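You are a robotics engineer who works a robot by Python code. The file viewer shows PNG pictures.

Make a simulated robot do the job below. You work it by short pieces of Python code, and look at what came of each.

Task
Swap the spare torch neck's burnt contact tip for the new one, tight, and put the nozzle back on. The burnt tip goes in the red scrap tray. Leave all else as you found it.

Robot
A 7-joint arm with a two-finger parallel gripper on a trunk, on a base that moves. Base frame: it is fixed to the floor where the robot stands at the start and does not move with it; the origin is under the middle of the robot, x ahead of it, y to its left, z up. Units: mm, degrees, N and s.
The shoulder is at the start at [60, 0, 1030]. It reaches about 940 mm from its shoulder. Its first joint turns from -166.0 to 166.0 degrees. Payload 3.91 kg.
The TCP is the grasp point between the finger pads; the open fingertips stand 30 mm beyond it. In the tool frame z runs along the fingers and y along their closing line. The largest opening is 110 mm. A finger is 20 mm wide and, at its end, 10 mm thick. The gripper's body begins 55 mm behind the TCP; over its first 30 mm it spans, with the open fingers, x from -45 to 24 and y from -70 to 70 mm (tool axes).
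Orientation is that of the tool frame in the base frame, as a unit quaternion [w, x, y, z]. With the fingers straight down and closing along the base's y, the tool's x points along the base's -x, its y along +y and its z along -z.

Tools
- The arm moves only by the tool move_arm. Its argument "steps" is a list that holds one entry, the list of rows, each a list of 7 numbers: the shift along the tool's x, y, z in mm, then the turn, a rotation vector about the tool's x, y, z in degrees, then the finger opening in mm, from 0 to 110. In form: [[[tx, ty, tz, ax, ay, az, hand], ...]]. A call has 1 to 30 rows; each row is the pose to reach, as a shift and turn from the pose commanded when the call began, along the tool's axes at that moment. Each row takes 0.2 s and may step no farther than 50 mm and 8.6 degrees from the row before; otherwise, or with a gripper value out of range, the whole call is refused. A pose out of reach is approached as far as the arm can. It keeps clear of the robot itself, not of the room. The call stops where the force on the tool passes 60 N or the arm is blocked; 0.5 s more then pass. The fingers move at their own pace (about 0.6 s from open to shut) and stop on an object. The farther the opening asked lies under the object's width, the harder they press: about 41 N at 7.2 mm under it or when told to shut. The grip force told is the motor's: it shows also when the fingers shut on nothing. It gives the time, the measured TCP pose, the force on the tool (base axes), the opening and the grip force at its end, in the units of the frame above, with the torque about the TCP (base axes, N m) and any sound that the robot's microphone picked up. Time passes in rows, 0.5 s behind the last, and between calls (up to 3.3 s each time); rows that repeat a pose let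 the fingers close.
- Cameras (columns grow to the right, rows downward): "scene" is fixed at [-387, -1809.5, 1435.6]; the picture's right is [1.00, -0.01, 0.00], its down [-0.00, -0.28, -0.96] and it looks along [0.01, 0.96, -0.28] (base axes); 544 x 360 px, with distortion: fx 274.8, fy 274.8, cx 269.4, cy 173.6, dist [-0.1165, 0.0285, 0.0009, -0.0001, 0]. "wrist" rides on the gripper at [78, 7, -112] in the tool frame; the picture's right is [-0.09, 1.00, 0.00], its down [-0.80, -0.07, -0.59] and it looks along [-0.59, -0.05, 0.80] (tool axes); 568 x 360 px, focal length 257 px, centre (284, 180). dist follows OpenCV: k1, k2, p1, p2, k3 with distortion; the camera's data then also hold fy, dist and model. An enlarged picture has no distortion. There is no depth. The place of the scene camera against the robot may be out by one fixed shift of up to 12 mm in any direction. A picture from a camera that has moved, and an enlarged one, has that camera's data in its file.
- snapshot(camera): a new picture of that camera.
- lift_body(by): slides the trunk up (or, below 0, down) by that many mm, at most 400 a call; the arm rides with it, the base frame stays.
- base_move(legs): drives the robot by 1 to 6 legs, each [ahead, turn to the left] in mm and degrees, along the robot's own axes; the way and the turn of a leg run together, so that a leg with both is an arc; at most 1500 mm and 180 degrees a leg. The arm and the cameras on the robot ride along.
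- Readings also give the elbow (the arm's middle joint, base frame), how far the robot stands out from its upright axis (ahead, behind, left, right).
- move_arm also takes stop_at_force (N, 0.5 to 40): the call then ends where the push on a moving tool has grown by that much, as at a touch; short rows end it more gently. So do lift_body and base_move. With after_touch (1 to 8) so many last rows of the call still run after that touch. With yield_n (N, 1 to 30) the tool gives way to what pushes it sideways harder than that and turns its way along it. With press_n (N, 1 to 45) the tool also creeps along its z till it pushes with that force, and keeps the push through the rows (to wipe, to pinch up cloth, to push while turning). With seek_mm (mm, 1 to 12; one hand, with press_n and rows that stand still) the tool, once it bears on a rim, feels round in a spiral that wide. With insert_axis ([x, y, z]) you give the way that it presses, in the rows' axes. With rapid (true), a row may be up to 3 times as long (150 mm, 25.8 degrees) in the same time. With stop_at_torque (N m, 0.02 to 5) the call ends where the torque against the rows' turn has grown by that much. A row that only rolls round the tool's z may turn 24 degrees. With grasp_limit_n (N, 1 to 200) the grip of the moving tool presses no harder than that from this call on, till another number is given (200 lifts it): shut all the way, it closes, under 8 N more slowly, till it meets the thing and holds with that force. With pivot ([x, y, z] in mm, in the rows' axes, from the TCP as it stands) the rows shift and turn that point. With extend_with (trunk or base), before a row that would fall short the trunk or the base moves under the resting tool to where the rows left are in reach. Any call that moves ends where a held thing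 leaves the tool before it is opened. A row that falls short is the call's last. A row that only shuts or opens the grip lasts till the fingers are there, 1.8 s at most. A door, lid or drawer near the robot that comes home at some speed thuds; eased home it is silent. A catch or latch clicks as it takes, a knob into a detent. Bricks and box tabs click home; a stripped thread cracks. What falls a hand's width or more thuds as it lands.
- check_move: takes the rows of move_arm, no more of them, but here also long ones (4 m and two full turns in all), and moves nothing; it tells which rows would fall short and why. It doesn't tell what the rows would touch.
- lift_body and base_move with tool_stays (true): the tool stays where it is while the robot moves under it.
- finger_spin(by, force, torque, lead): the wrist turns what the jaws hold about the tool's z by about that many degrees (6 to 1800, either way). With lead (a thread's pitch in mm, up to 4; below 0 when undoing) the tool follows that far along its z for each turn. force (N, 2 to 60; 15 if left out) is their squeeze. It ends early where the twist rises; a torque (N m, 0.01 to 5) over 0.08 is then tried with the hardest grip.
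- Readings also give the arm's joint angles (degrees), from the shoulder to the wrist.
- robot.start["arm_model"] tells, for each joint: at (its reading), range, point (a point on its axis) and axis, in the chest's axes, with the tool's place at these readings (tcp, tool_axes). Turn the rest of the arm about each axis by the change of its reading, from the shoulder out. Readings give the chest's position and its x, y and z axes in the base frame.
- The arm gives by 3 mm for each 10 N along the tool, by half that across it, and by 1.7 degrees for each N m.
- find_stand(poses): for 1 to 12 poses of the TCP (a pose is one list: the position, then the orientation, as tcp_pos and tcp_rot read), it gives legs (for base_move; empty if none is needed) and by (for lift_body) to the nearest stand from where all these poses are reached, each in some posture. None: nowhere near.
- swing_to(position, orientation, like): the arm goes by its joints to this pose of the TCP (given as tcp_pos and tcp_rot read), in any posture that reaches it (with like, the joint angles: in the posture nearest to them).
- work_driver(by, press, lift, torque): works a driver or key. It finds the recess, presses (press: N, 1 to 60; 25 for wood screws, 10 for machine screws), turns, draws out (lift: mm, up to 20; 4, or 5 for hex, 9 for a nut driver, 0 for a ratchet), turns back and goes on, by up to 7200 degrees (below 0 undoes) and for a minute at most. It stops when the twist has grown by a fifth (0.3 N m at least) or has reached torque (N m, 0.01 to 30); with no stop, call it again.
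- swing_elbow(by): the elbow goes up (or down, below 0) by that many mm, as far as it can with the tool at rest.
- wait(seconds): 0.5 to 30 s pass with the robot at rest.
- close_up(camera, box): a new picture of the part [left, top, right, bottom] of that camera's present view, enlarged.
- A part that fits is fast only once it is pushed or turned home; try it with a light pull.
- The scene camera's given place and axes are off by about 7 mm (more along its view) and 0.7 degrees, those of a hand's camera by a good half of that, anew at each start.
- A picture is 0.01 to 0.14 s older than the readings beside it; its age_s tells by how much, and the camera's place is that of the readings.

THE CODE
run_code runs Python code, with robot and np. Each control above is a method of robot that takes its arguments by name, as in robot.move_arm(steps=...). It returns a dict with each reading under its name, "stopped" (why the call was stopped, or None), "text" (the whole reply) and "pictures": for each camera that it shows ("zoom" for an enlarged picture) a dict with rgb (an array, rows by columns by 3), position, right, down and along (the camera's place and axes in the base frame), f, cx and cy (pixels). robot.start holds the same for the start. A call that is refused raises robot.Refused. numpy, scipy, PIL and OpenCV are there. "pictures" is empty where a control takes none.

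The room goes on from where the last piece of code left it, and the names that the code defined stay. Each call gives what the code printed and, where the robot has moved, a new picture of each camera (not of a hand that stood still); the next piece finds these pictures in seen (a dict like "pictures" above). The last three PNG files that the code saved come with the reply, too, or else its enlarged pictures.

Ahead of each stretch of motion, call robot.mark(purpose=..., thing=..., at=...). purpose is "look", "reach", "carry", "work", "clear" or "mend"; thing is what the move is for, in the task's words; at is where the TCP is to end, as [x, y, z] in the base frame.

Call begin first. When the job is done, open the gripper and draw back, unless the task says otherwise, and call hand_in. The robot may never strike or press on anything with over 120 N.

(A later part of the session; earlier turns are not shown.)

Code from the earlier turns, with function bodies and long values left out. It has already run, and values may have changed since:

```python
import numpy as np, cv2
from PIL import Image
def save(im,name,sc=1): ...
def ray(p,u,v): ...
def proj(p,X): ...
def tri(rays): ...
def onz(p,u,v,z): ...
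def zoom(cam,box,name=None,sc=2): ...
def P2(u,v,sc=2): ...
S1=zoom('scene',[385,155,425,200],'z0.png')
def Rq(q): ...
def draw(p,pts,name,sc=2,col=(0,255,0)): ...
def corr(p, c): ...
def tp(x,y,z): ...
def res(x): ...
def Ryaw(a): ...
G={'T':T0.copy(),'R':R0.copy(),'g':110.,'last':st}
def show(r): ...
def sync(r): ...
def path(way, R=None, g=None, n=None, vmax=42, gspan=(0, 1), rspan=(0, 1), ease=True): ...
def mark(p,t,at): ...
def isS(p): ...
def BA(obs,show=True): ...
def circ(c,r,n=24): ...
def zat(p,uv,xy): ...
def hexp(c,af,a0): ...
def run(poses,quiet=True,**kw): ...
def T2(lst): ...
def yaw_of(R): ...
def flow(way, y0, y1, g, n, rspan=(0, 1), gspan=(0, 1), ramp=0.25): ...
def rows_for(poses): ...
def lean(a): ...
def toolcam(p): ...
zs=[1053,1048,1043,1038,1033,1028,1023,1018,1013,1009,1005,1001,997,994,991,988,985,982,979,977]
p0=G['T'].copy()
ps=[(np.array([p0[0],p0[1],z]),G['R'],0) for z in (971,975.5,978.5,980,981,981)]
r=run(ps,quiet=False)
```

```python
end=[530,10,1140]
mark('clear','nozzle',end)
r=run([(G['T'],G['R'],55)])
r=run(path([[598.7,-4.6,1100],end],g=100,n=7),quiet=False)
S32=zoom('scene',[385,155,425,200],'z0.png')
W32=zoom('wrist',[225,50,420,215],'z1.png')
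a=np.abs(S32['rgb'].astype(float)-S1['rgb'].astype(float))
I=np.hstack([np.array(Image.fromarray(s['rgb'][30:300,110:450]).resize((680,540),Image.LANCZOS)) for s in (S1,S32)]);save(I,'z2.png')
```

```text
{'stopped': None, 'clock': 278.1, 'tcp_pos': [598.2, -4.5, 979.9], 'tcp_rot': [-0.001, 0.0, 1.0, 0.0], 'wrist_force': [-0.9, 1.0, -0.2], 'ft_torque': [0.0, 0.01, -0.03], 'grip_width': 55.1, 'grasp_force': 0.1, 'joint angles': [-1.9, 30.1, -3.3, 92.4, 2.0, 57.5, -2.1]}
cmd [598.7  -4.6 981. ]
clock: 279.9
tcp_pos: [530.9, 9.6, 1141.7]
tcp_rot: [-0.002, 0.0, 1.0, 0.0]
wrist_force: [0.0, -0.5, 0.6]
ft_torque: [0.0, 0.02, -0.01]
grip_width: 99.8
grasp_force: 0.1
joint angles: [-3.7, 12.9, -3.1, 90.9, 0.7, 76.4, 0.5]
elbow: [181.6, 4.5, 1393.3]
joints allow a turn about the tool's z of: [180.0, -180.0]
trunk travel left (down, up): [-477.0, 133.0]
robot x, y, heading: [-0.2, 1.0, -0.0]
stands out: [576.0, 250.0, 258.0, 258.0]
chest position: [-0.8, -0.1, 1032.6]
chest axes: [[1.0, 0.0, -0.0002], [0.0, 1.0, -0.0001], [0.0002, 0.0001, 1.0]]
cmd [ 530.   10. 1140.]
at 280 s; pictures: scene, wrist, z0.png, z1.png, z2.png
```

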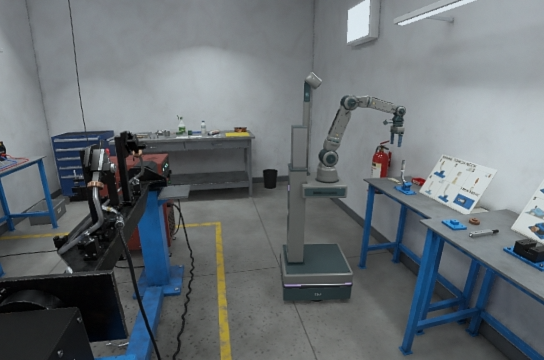

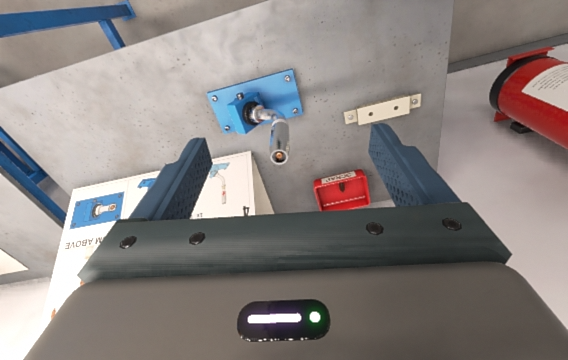

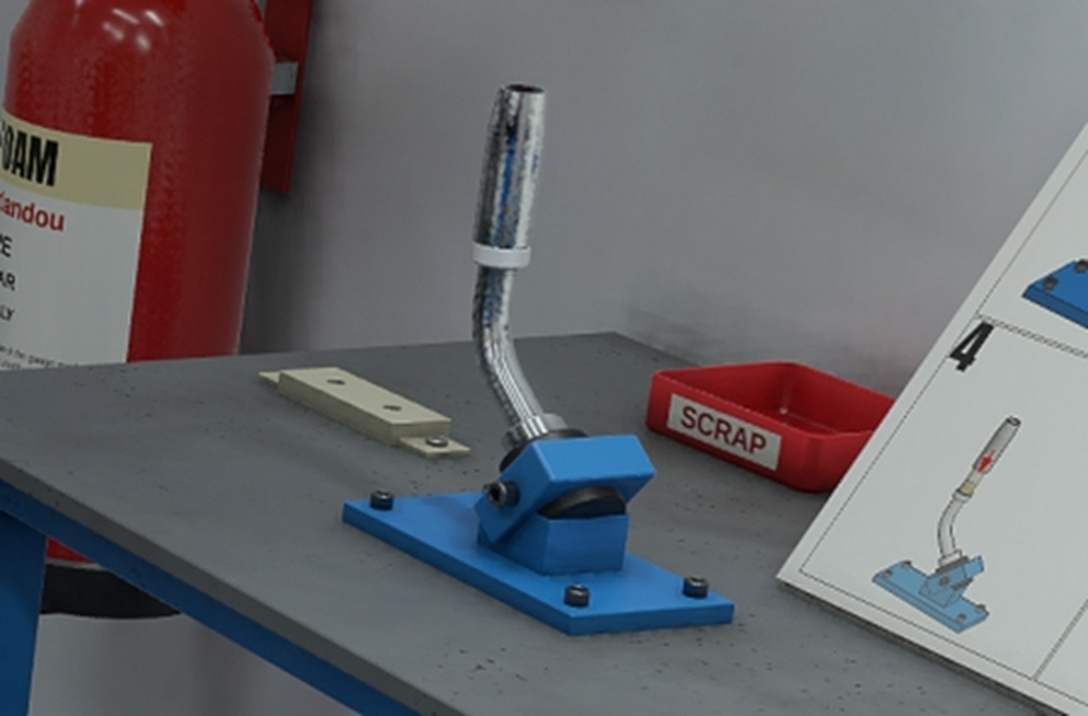

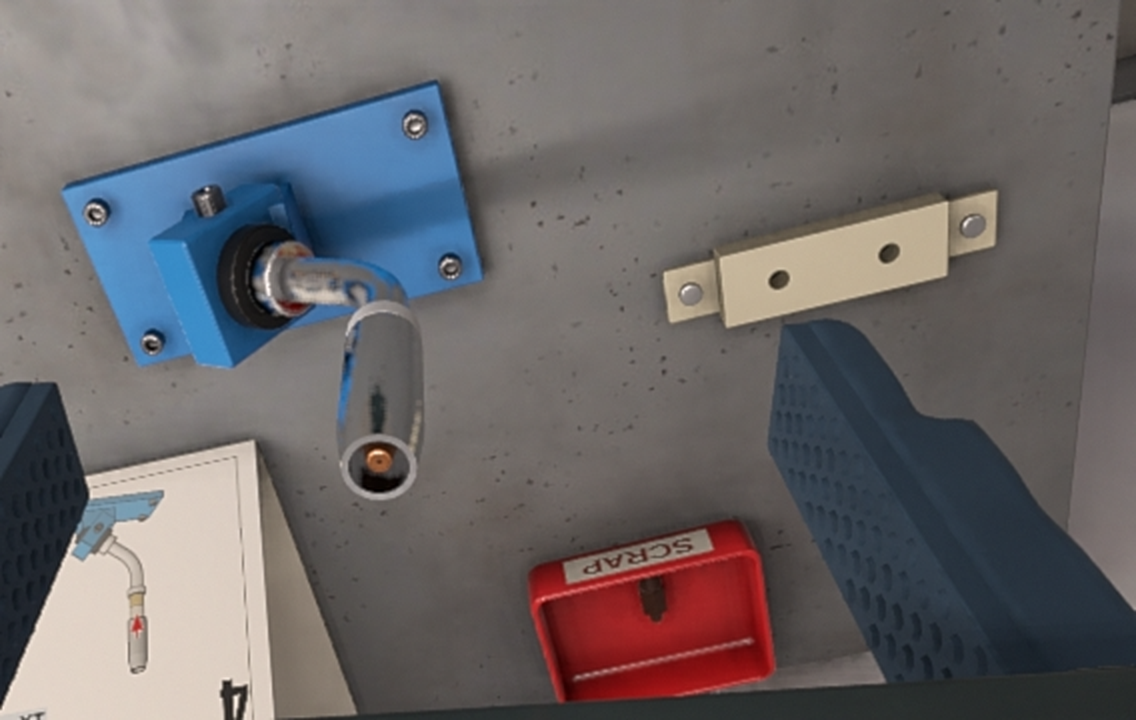

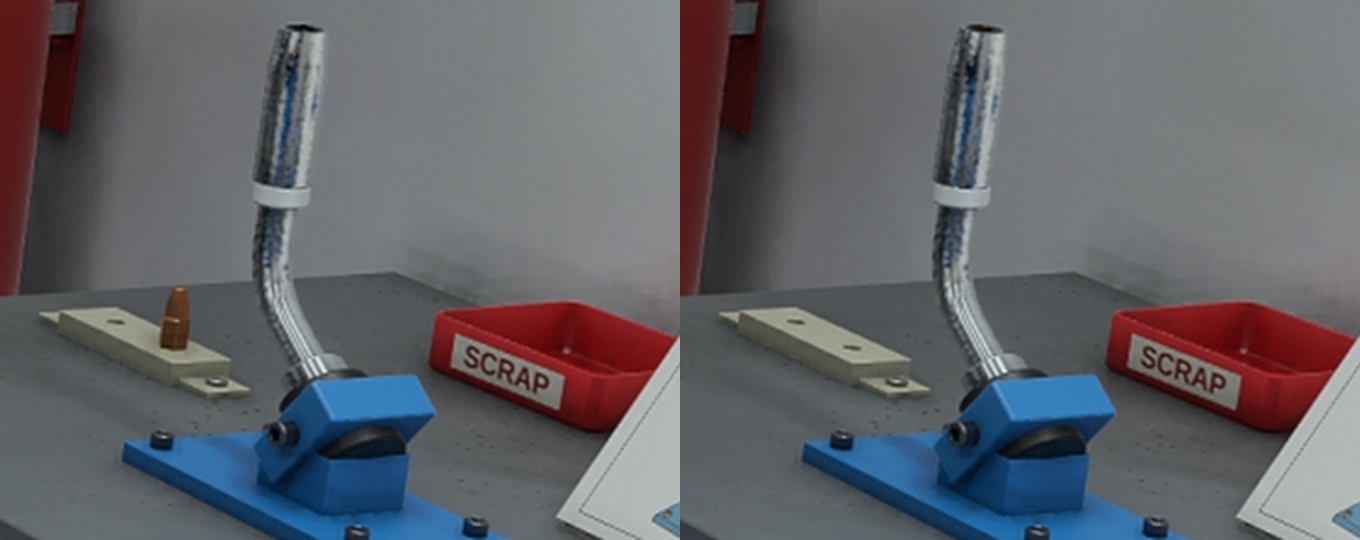

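Request:
hand_in()

```text
Handed in.
```

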